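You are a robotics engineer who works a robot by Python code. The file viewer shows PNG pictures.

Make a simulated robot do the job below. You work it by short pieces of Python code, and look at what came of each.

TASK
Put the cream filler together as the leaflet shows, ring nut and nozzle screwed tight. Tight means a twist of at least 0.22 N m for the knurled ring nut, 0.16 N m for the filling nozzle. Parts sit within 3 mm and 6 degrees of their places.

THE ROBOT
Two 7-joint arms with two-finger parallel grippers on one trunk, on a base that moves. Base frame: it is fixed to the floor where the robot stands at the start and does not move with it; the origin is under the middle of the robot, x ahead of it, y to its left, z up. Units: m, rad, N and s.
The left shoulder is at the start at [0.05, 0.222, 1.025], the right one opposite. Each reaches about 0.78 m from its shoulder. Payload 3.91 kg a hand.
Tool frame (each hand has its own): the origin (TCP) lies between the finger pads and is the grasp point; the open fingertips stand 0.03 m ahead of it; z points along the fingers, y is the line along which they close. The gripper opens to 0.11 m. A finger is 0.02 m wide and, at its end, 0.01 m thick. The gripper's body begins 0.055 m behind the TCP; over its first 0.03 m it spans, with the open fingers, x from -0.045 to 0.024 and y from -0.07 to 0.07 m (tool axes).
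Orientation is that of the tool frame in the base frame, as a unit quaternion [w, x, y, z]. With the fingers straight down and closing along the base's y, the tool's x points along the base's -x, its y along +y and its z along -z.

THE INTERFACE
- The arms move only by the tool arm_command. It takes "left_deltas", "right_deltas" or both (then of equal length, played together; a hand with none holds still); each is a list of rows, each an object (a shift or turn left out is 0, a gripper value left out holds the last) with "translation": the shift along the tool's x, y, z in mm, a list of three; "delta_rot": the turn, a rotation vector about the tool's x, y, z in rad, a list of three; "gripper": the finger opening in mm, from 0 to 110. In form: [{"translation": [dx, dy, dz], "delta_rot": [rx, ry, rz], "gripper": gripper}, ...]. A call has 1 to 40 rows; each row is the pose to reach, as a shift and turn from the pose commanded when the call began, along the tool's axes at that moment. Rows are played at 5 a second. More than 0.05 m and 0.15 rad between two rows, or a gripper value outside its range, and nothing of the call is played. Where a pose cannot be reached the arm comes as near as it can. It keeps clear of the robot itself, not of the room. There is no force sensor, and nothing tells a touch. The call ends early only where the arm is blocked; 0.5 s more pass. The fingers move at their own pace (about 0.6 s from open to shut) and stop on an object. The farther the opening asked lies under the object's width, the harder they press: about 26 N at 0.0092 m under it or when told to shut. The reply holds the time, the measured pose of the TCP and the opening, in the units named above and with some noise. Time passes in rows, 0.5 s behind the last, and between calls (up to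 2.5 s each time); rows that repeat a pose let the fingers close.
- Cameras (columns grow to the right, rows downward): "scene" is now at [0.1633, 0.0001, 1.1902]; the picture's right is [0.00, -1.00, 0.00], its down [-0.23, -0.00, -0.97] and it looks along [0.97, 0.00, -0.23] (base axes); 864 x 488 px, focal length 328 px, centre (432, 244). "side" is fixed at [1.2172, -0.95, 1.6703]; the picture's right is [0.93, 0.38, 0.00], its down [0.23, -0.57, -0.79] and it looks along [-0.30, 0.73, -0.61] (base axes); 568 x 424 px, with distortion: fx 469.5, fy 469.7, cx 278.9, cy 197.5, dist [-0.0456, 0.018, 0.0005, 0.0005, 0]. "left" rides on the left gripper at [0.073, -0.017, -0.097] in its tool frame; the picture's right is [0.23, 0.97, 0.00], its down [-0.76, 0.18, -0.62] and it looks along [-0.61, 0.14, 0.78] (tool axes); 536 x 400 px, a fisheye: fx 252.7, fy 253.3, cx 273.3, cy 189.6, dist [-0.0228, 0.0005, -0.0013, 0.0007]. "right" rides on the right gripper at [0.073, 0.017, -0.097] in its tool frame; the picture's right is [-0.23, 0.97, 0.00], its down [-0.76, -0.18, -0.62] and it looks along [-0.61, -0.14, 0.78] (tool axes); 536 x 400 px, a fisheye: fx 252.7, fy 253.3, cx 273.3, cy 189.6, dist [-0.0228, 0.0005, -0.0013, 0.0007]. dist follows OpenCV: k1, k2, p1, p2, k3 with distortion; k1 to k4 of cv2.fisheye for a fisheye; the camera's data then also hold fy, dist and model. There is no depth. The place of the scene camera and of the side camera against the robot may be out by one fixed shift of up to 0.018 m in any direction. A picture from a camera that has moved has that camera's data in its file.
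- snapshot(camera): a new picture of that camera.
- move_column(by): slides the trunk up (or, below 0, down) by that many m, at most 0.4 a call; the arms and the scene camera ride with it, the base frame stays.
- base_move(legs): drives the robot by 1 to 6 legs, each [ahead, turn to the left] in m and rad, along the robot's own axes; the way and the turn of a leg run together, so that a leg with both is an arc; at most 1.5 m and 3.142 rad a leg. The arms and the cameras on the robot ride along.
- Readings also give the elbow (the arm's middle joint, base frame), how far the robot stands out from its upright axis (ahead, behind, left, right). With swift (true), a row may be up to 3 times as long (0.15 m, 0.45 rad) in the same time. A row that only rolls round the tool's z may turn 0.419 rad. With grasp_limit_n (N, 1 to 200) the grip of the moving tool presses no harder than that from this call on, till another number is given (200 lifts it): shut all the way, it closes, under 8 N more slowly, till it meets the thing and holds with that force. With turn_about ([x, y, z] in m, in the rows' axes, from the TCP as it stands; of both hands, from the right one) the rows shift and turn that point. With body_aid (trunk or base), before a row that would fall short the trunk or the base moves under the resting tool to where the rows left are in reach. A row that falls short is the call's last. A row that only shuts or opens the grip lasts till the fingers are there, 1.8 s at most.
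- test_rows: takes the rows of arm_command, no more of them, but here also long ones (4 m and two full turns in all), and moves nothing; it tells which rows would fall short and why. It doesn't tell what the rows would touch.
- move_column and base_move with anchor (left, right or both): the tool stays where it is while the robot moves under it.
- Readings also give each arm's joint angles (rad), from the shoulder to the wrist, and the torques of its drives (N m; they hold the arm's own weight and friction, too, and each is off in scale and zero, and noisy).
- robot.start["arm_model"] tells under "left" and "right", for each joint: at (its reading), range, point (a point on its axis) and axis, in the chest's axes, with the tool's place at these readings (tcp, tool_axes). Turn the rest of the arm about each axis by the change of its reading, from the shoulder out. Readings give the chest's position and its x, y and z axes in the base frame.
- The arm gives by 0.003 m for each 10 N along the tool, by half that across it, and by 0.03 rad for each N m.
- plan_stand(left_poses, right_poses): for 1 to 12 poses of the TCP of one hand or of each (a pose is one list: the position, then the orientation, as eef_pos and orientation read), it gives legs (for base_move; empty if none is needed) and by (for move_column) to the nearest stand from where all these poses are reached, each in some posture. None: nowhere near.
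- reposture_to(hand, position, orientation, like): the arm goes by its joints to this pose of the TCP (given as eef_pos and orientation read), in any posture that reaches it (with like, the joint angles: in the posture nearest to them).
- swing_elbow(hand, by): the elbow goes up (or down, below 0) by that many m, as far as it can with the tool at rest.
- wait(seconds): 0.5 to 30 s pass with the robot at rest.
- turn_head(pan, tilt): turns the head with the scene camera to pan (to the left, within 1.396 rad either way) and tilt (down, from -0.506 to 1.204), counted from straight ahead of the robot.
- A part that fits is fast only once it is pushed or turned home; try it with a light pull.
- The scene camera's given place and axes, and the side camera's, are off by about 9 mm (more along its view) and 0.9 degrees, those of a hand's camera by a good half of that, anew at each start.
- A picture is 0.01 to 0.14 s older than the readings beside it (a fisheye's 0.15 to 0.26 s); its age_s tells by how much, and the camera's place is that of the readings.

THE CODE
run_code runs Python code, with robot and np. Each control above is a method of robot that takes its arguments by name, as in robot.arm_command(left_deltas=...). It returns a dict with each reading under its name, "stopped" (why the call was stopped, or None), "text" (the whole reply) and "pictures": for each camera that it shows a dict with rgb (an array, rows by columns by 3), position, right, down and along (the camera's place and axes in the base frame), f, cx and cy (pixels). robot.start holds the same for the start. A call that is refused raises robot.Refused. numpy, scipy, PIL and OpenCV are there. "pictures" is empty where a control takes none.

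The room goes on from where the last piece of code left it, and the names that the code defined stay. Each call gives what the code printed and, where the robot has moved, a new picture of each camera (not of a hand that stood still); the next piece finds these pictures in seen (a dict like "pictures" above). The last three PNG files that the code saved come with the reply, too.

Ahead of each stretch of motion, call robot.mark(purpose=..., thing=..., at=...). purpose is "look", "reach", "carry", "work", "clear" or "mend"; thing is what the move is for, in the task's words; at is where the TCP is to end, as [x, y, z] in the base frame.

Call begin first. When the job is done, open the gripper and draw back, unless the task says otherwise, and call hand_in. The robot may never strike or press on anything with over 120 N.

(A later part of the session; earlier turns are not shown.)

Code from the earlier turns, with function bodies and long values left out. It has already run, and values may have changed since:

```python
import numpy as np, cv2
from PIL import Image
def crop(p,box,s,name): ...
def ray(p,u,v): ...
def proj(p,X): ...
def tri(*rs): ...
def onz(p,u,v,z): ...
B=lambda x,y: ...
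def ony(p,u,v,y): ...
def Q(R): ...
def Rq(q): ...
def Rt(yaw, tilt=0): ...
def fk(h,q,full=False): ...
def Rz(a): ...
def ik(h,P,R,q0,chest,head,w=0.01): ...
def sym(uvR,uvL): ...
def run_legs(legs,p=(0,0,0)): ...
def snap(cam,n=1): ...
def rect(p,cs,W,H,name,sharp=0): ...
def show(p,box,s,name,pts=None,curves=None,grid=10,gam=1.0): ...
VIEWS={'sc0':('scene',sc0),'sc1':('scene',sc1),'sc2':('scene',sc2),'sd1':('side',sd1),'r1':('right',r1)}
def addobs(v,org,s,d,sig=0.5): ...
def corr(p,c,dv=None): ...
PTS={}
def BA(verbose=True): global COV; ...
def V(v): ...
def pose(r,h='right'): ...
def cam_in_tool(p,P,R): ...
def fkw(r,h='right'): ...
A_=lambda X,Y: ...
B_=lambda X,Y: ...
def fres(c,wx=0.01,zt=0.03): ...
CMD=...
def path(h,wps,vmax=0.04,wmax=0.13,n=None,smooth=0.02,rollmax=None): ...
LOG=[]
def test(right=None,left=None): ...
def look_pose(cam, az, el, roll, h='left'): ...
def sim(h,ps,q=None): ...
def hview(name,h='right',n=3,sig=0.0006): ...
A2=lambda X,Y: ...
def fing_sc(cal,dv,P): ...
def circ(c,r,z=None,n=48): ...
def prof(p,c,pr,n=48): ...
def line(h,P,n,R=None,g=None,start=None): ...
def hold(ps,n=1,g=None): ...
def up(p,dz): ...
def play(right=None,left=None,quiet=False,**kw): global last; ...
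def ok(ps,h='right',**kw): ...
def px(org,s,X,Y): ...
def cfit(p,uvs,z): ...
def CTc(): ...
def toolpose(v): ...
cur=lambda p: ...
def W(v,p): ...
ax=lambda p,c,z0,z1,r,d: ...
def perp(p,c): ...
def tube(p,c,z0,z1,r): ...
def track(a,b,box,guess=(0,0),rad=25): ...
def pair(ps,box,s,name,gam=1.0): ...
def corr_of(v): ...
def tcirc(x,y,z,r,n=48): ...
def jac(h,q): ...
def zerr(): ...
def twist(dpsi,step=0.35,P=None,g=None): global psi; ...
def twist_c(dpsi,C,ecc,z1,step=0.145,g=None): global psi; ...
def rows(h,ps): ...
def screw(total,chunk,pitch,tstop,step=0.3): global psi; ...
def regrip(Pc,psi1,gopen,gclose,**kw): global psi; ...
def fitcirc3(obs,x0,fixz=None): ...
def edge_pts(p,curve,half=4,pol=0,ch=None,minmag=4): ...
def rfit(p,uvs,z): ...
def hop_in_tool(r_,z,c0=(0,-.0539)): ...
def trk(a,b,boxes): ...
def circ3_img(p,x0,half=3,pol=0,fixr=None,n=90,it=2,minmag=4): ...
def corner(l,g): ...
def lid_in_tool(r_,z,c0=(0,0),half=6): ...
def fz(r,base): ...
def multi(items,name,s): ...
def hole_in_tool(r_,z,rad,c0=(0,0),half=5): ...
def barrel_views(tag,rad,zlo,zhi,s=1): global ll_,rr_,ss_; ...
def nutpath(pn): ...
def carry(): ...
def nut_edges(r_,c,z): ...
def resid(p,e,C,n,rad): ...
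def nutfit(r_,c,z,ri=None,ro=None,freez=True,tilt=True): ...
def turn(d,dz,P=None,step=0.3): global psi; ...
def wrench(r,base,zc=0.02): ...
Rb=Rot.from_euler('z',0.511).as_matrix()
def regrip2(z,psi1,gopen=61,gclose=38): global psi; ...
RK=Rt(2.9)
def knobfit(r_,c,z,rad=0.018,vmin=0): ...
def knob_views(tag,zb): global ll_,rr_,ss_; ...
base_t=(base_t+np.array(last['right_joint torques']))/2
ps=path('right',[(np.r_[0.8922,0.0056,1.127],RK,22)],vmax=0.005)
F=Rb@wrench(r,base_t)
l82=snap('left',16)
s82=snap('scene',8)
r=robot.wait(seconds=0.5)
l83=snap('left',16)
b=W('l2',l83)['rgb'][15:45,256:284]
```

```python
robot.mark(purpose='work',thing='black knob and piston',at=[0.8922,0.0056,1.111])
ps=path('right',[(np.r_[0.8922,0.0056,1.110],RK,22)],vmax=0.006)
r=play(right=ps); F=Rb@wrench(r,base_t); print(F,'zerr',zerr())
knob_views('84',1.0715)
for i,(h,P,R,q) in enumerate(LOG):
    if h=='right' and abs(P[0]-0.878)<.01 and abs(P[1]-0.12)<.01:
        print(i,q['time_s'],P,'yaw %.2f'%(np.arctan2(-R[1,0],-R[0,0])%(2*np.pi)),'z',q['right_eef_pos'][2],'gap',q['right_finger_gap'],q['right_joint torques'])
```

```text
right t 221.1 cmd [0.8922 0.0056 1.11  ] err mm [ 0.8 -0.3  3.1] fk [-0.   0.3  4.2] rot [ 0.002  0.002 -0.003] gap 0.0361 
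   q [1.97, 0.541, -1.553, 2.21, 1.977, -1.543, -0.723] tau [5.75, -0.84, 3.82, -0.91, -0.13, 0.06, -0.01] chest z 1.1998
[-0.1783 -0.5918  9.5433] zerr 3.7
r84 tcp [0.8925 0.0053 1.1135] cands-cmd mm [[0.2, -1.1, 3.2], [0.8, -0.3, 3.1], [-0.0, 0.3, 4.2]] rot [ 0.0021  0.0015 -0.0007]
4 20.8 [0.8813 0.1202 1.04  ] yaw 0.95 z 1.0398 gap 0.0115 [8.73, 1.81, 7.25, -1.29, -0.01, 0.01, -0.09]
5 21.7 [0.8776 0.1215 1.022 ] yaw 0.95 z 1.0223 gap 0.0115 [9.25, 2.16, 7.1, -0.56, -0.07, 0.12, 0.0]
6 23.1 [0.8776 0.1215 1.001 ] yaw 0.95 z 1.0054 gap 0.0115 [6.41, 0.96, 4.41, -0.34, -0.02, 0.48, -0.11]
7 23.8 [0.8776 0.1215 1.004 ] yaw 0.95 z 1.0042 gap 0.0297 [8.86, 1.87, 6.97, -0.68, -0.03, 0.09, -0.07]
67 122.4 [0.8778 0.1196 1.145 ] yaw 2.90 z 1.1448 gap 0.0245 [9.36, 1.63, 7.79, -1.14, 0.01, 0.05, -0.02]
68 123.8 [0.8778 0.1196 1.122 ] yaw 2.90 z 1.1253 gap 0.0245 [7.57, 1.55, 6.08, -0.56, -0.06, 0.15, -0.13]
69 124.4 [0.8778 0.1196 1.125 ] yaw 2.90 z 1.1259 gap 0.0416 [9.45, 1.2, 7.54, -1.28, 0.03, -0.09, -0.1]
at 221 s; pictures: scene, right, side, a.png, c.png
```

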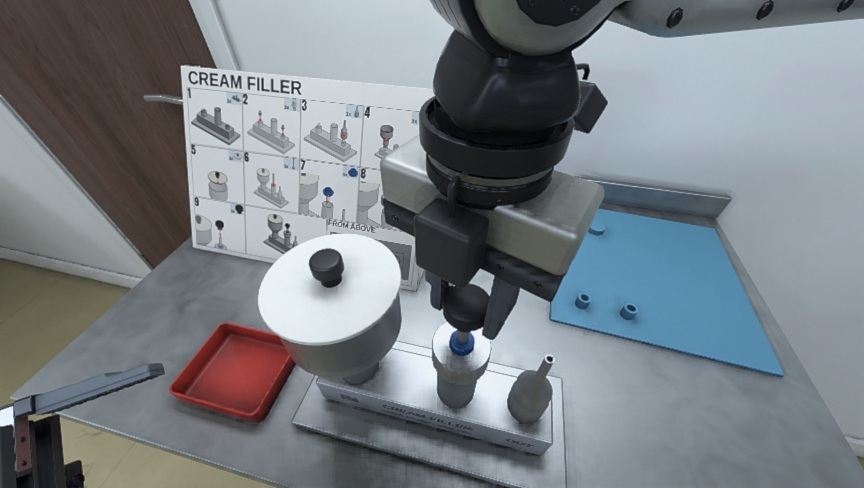

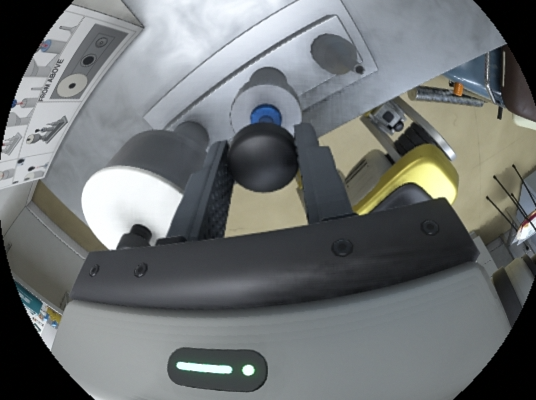

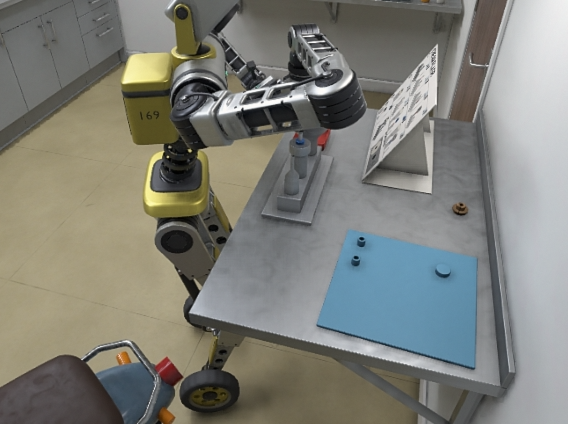

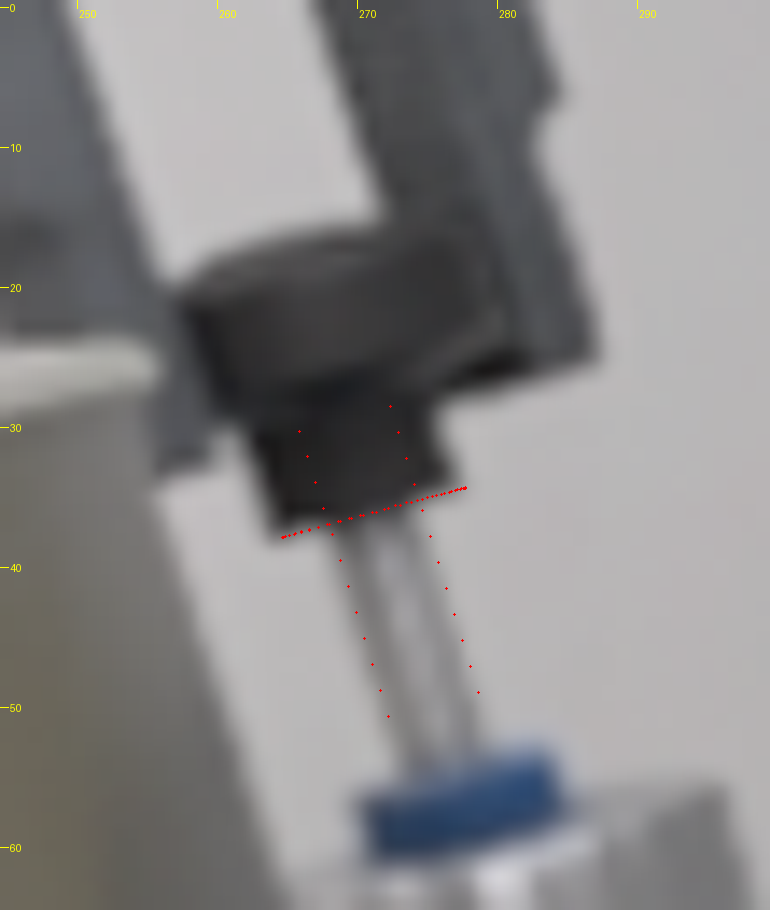

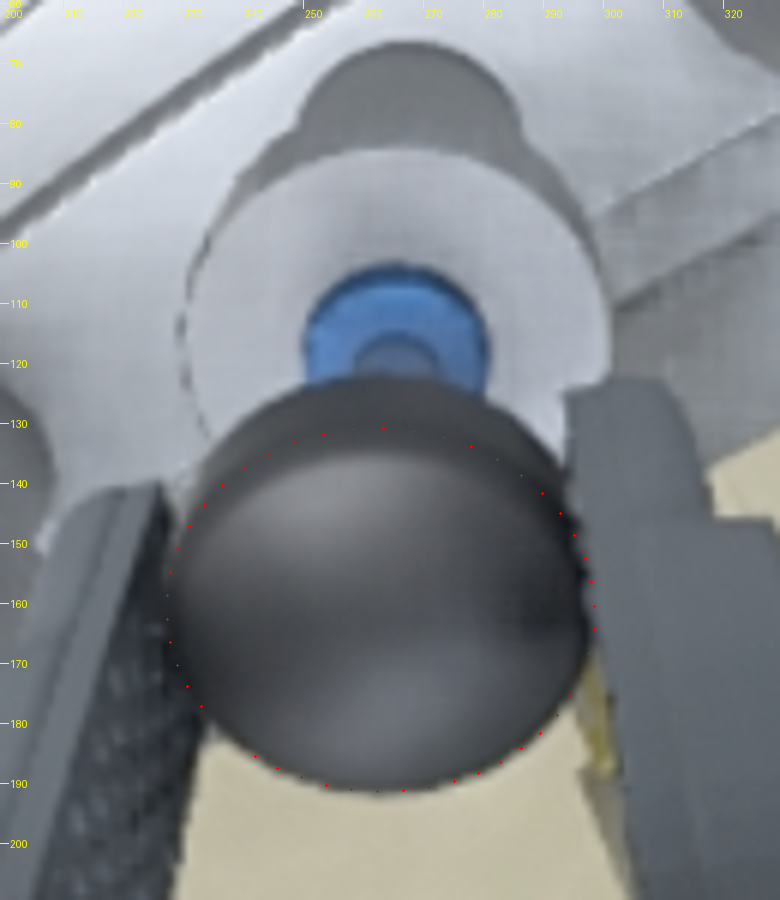

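```python
for i,(h,P,R,q) in enumerate(LOG):
    if 50<=i<=68:
        print(i,h,q['time_s'],P,'toolz',R[:,2].round(2),'toolx',R[:,0].round(2),'meas',q[h+'_eef_pos'],'gap',q[h+'_finger_gap'],q[h+'_joint torques'])
best=VIEWS['sc1'][1]; Image.fromarray(best['rgb']).save('a.png')
Image.fromarray(VIEWS['sc0'][1]['rgb']).save('b.png')
```

```text
50 right 93.4 [ 0.9002 -0.0686  0.994 ] toolz [ 0.  0. -1.] toolx [-0.7  -0.72  0.  ] meas [0.8995, -0.0685, 0.995] gap 0.0505 [6.62, 0.01, 5.58, 0.31, 0.01, 0.02, -0.02]
51 right 96.8 [ 1.2424 -0.1587  1.08  ] toolz [ 0.  0. -1.] toolx [ 0.13 -0.99  0.  ] meas [1.2422, -0.1587, 1.0799] gap 0.032 [10.05, -1.28, 7.12, 0.32, -0.11, 0.1, -0.02]
52 right 98.6 [ 1.2418 -0.1591  1.024 ] toolz [ 0.  0. -1.] toolx [ 0.13 -0.99  0.  ] meas [1.2421, -0.1592, 1.024] gap 0.004 [9.99, -0.62, 7.55, 0.19, -0.1, -0.05, -0.05]
53 right 102.9 [0.8653 0.0685 1.138 ] toolz [ 0.  0. -1.] toolx [ 0.97 -0.24  0.  ] meas [0.8654, 0.069, 1.1375] gap 0.004 [8.98, 1.66, 8.5, -1.4, -0.23, 0.25, -0.02]
54 right 104.5 [0.865 0.068 1.091] toolz [ 0.  0. -1.] toolx [ 0.97 -0.24  0.  ] meas [0.8647, 0.0679, 1.091] gap 0.004 [9.1, 1.31, 8.39, -0.93, -0.17, -0.09, -0.05]
55 right 105.4 [0.865 0.068 1.074] toolz [ 0.  0. -1.] toolx [ 0.97 -0.24  0.  ] meas [0.865, 0.0686, 1.0758] gap 0.004 [8.22, 1.44, 6.69, -0.56, -0.37, 0.34, -0.04]
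56 right 106.0 [0.865 0.068 1.07 ] toolz [ 0.  0. -1.] toolx [ 0.97 -0.24  0.  ] meas [0.8647, 0.0681, 1.0756] gap 0.004 [6.29, 0.85, 4.03, -0.43, -0.39, 0.49, 0.01]
57 right 106.8 [0.865  0.068  1.0785] toolz [ 0.  0. -1.] toolx [ 0.97 -0.24  0.  ] meas [0.8647, 0.067, 1.079] gap 0.004 [9.63, 1.4, 8.75, -0.85, -0.06, -0.09, -0.05]
58 right 107.4 [0.865 0.068 1.081] toolz [ 0.  0. -1.] toolx [ 0.97 -0.24  0.  ] meas [0.8643, 0.0673, 1.081] gap 0.004 [9.91, 1.2, 8.74, -1.02, -0.07, -0.07, -0.05]
59 right 108.6 [0.865  0.068  1.0645] toolz [ 0.  0. -1.] toolx [ 0.97 -0.24  0.  ] meas [0.8637, 0.0671, 1.0753] gap 0.004 [4.13, -0.29, 0.84, -0.56, -0.73, 1.02, -0.09]
60 right 109.4 [0.865 0.068 1.08 ] toolz [ 0.  0. -1.] toolx [ 0.97 -0.24  0.  ] meas [0.8653, 0.0673, 1.0799] gap 0.004 [9.58, 1.79, 8.5, -0.96, -0.17, -0.06, -0.04]
61 right 110.0 [0.865  0.068  1.0742] toolz [ 0.  0. -1.] toolx [ 0.97 -0.24  0.  ] meas [0.8657, 0.0681, 1.0759] gap 0.004 [8.34, 1.26, 7.1, -0.54, -0.34, 0.23, -0.01]
62 right 110.6 [0.865  0.068  1.0742] toolz [ 0.  0. -1.] toolx [ 0.97 -0.24  0.  ] meas [0.8653, 0.0678, 1.075] gap 0.026 [8.74, 0.83, 7.01, -0.5, -0.09, 0.09, -0.02]
63 right 114.9 [ 1.214 -0.293  0.975] toolz [ 0.  0. -1.] toolx [ 0.67 -0.75  0.  ] meas [1.2135, -0.2922, 0.9749] gap 0.0441 [6.98, 0.79, 7.92, 0.13, -0.06, -0.02, -0.11]
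64 right 116.4 [ 1.228  -0.3083  0.932 ] toolz [ 0.  0. -1.] toolx [ 0.67 -0.75  0.  ] meas [1.2262, -0.3102, 0.9324] gap 0.0441 [6.59, 1.21, 7.75, 0.45, -0.03, -0.04, -0.05]
65 right 116.9 [ 1.2348 -0.3138  0.9315] toolz [ 0.  0. -1.] toolx [ 0.67 -0.75  0.  ] meas [1.2323, -0.3146, 0.9305] gap 0.0401 [7.15, 1.0, 7.46, 0.28, -0.06, 0.1, -0.03]
66 right 117.7 [ 1.2348 -0.3138  0.9315] toolz [ 0.  0. -1.] toolx [ 0.67 -0.75  0.  ] meas [1.2335, -0.3145, 0.9304] gap 0.0245 [7.12, 0.78, 7.69, -0.12, -0.01, 0.13, -0.09]
67 right 122.4 [0.8778 0.1196 1.145 ] toolz [ 0.  0. -1.] toolx [ 0.97 -0.24  0.  ] meas [0.8765, 0.1202, 1.1448] gap 0.0245 [9.36, 1.63, 7.79, -1.14, 0.01, 0.05, -0.02]
68 right 123.8 [0.8778 0.1196 1.122 ] toolz [ 0.  0. -1.] toolx [ 0.97 -0.24  0.  ] meas [0.8775, 0.1205, 1.1253] gap 0.0245 [7.57, 1.55, 6.08, -0.56, -0.06, 0.15, -0.13]
at 221 s; pictures: a.png, b.png
```

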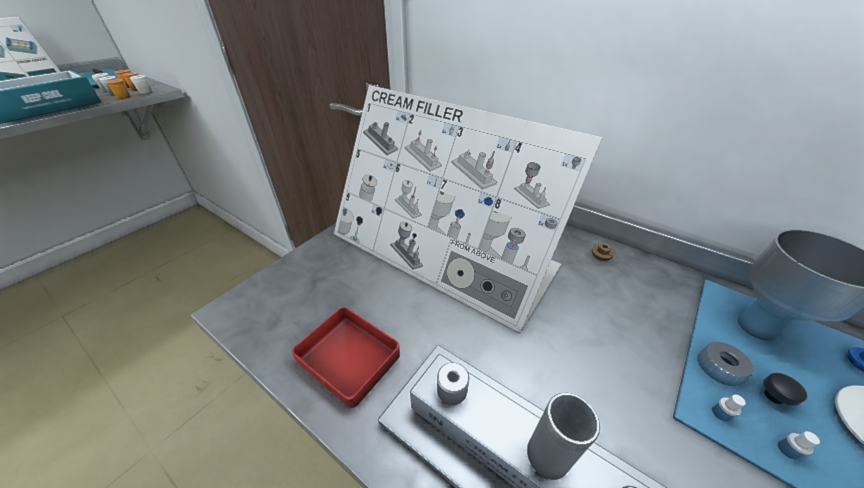

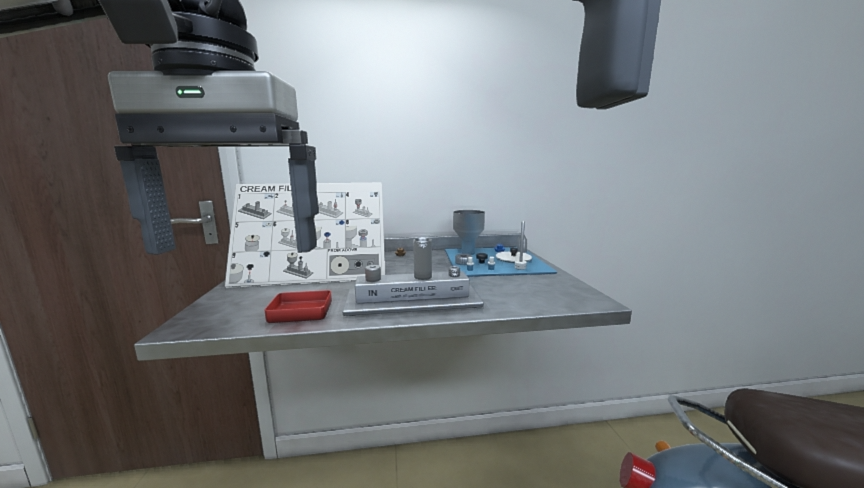

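```python
Pend=np.array([0.90,-0.19,1.17])
robot.mark(purpose='clear',thing='black knob',at=Pend.tolist())
save=list(CMD['right']); P0=save[0].copy()
pre=[(up(P0,0.003),RK,37),(up(P0,0.004),RK,54)]
CMD['right']=list(pre[-1])
ps=pre+path('right',[(up(P0,0.05),RK,56),(np.array([0.893,-0.03,1.175]),RK,66),(Pend,RK,80)],vmax=0.03,smooth=0.008); CMD['right']=save
for p in ps: print(p[0],round(p[2]))
assert ok(ps)
r=play(right=ps)
r=robot.wait(seconds=0.5); last=r
ll_=snap('left',10); ss_=snap('scene',10); rr_=hview('r85'); sd_=snap('side',8)
show(W('l2',ll_),(150,0,350,170),6,'a.png',grid=0,gam=0.8)
show(ss_,(240,220,590,480),3.4,'b.png',grid=0)
show(ss_,(180,60,445,295),4.6,'c.png',grid=0)
```

```text
[0.8922 0.0056 1.113 ] 37
[0.8922 0.0056 1.114 ] 54
[0.8922 0.0056 1.1236] 54
[0.8922 0.0052 1.1498] 56
[ 0.8926 -0.0118  1.1673] 61
[ 0.8934 -0.039   1.1745] 67
[ 0.8947 -0.0677  1.1738] 69
[ 0.8959 -0.0965  1.1729] 72
[ 0.8972 -0.1253  1.172 ] 74
[ 0.8984 -0.154   1.1711] 77
[ 0.8996 -0.1804  1.1703] 79
[ 0.9  -0.19  1.17] 80
right t 224.1 cmd [ 0.9  -0.19  1.17] err mm [0.3 0.8 0. ] fk [-0.9  1.1  0.1] rot [-0.002  0.004 -0.003] gap 0.0797 
   q [2.117, 1.299, -1.262, 2.51, 2.368, -1.899, -1.016] tau [3.94, -3.18, 3.8, -2.67, 0.01, -0.08, -0.03] chest z 1.1975
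r85 tcp [ 0.8999 -0.1896  1.1704] cands-cmd mm [[-0.3, -0.5, 1.1], [0.4, 0.9, 0.1], [-0.6, 1.2, 0.5]] rot [-0.0005  0.0018 -0.001 ]
at 225 s; pictures: scene, right, side, a.png, b.png, c.png
```

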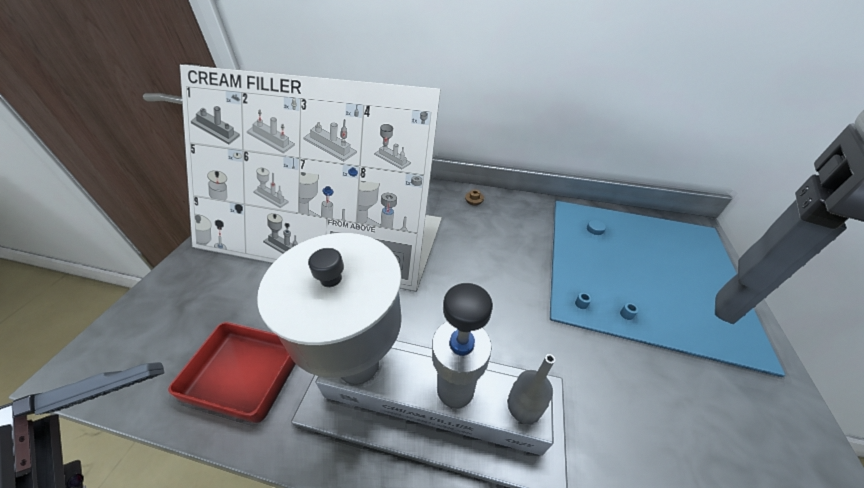

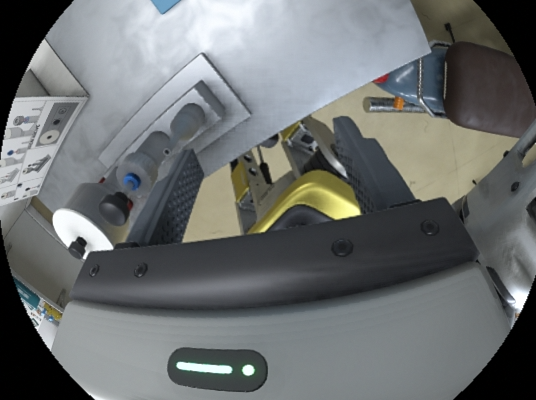

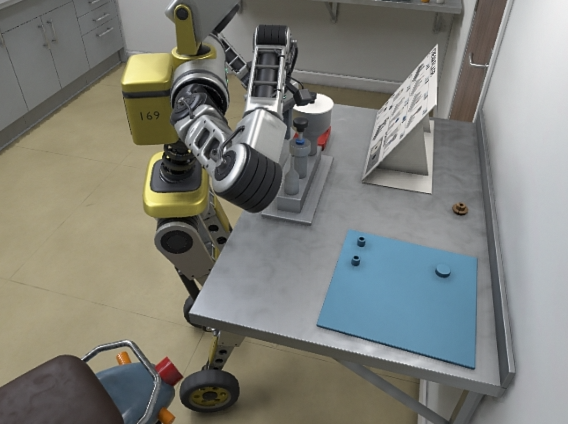

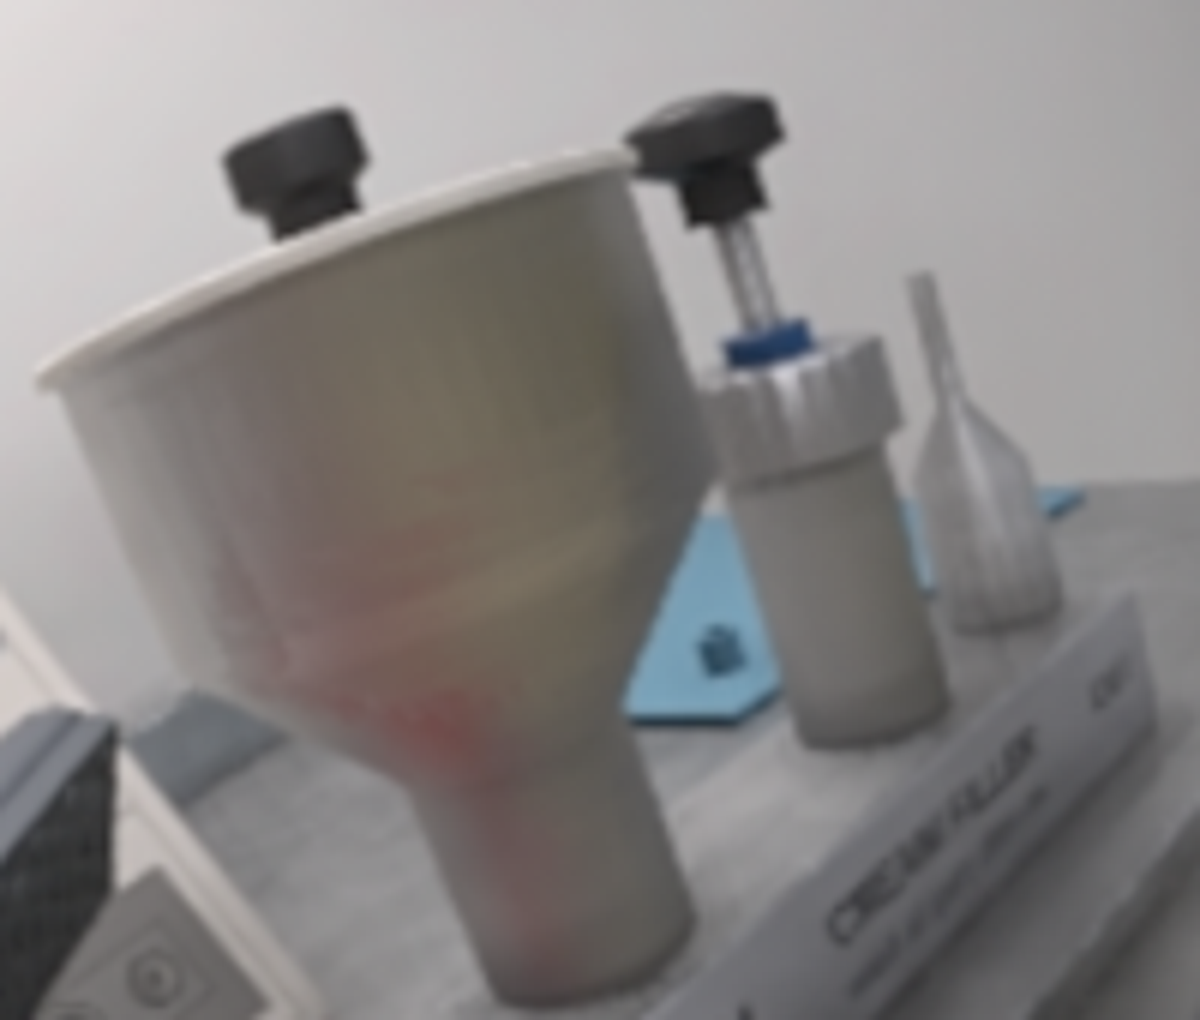

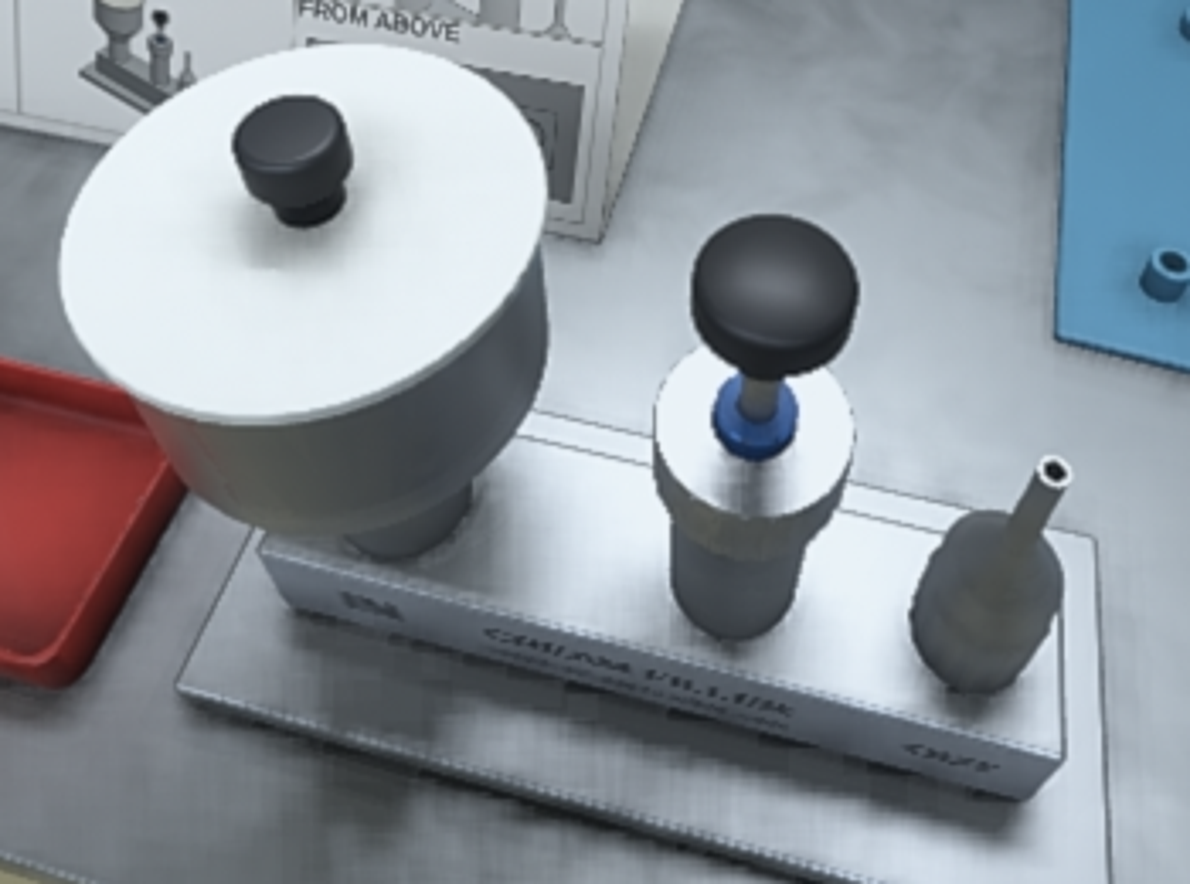

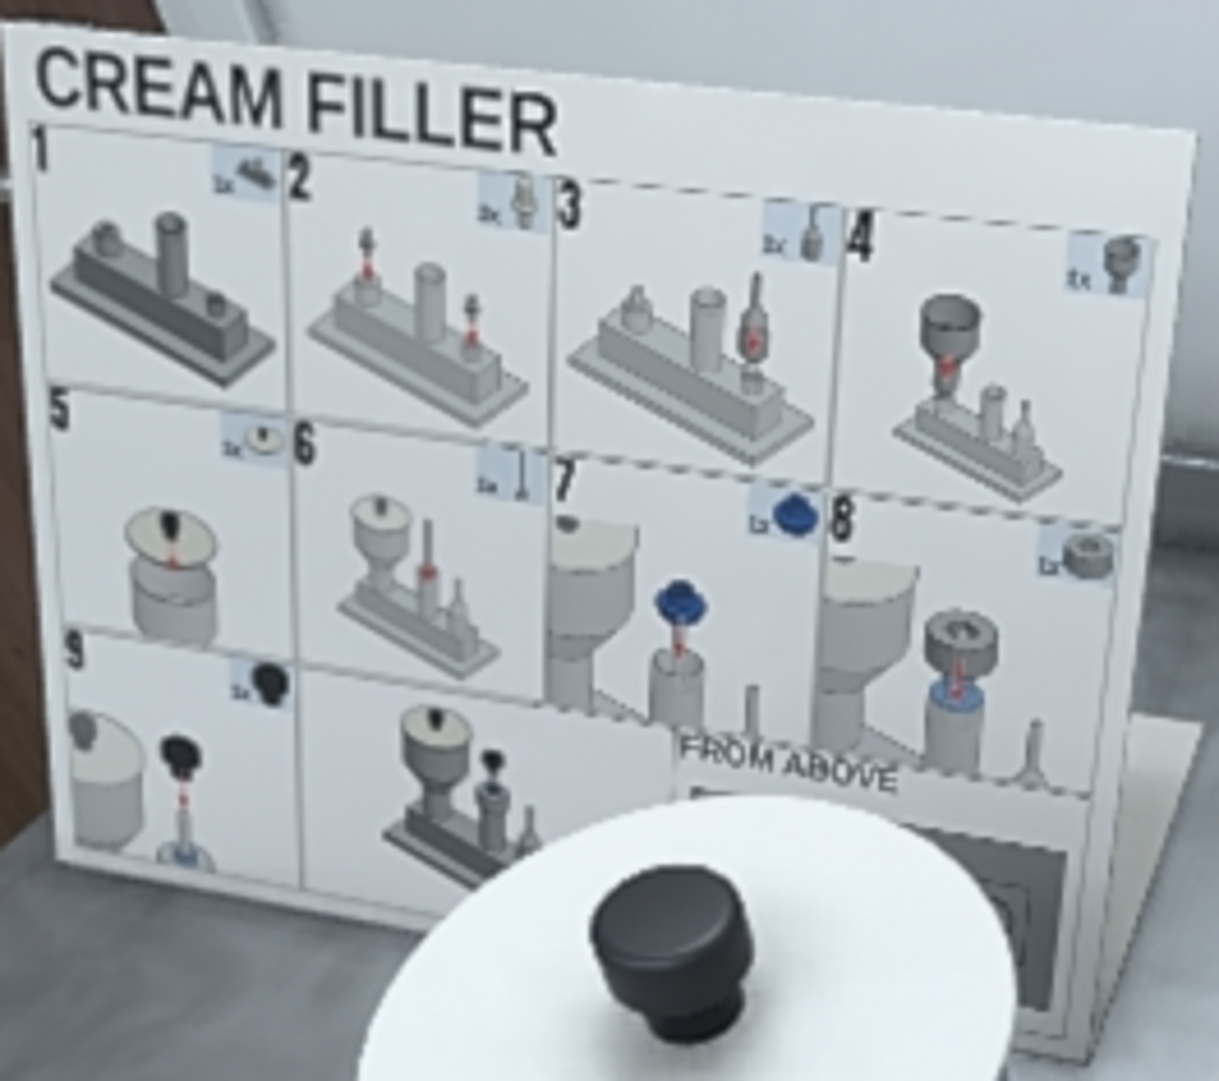

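```python
print({k:np.round(v,4) for k,v in PTS.items() if k in('in','IN','out','OUT','bar')}, list(PTS.keys())[:40])
cin=np.array([0.8803,0.1198,0.9373]); cout=np.array([0.9027,-0.0684,0.9373]); cb=PTS['bar']
def ov(v):
    cs=[proj(v,circ(cin,.058,1.089,90)),proj(v,circ(cin,.012,1.116,24)),proj(v,circ(cin,.0205,0.9373,36)),proj(v,circ(cb,.021,0.9373,36)),
        proj(v,circ(cb,.0255,1.0375,48)),proj(v,circ(cb,.018,1.0995,36)),proj(v,circ(cout,.004,1.044,12)),proj(v,circ(cout,.019,0.9373,36))]
    return cs
show(W('l2',ll_),(150,0,350,180),6,'a.png',grid=0,gam=0.8,curves=ov(V('l2')))
show(W('sc2',ss_),(240,220,590,480),3.4,'b.png',grid=0,curves=ov(V('sc2')))
d=np.abs(W('sc2',ss_)['rgb'].astype(int)-VIEWS['sc2'][1]['rgb'].astype(int)).clip(0,85)*3
Image.fromarray(d.astype(np.uint8)).save('c.png')
```

```text
{'IN': array([0.8801, 0.12  , 0.9678]), 'OUT': array([ 0.9026, -0.0682,  0.9574]), 'bar': array([0.8937, 0.0061, 1.0273])} ['IN', 'OUT', 'bBL', 'bBR', 'bFL', 'bFR', 'bar', 'blue', 'brown', 'lid', 'matBL', 'matFL', 'matFR', 'noz', 'nut', 'pBL', 'pBR', 'pFL', 'pFR', 'rod', 'v1', 'v2', 'st1', 'matBR', 'st2']
at 225 s; pictures: a.png, b.png, c.png
```

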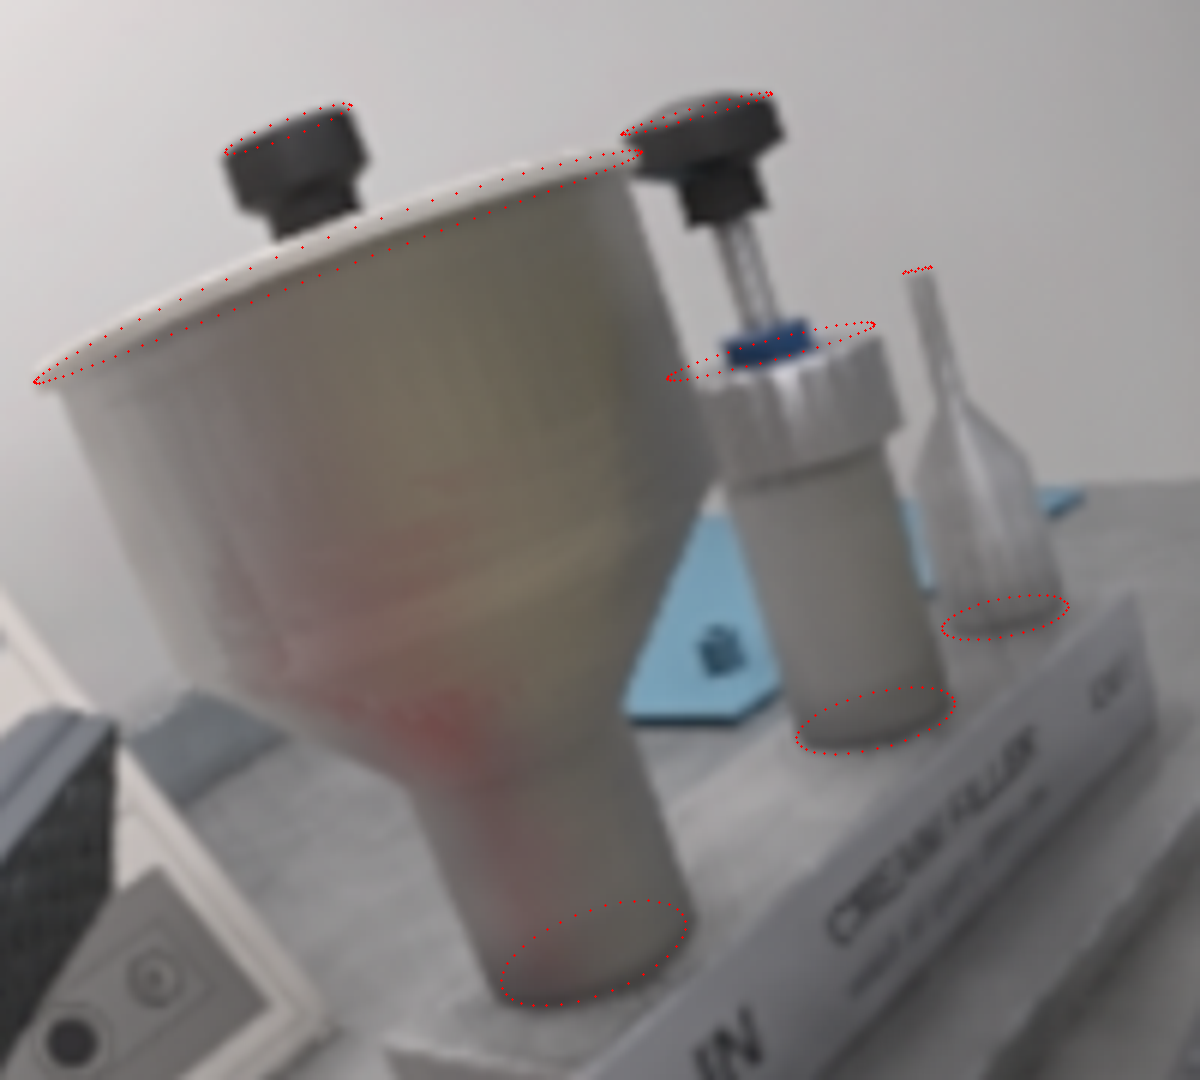

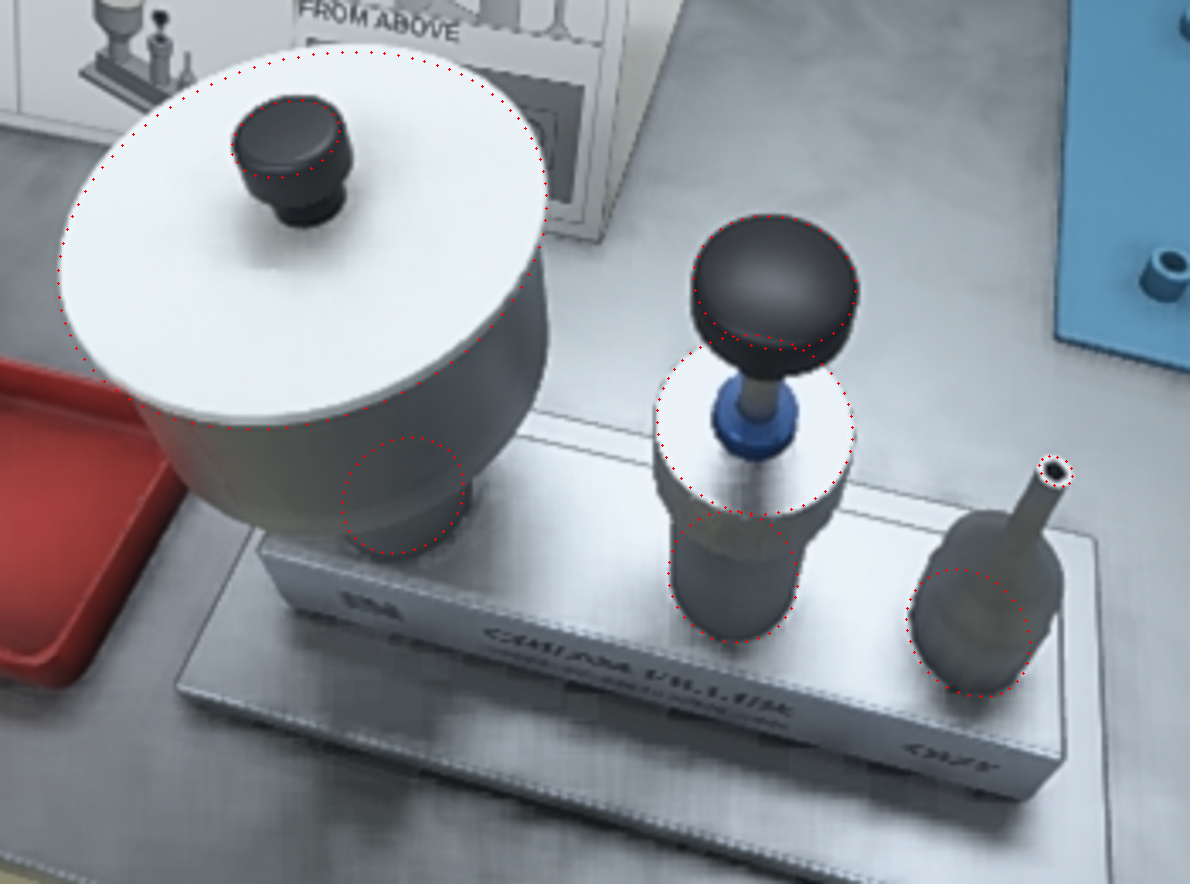

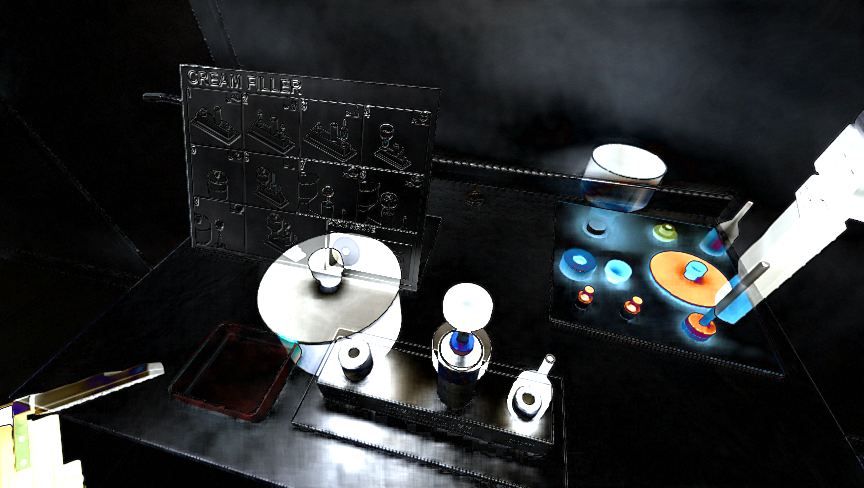

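Request:
hand_in()

```text
Handed in.
```

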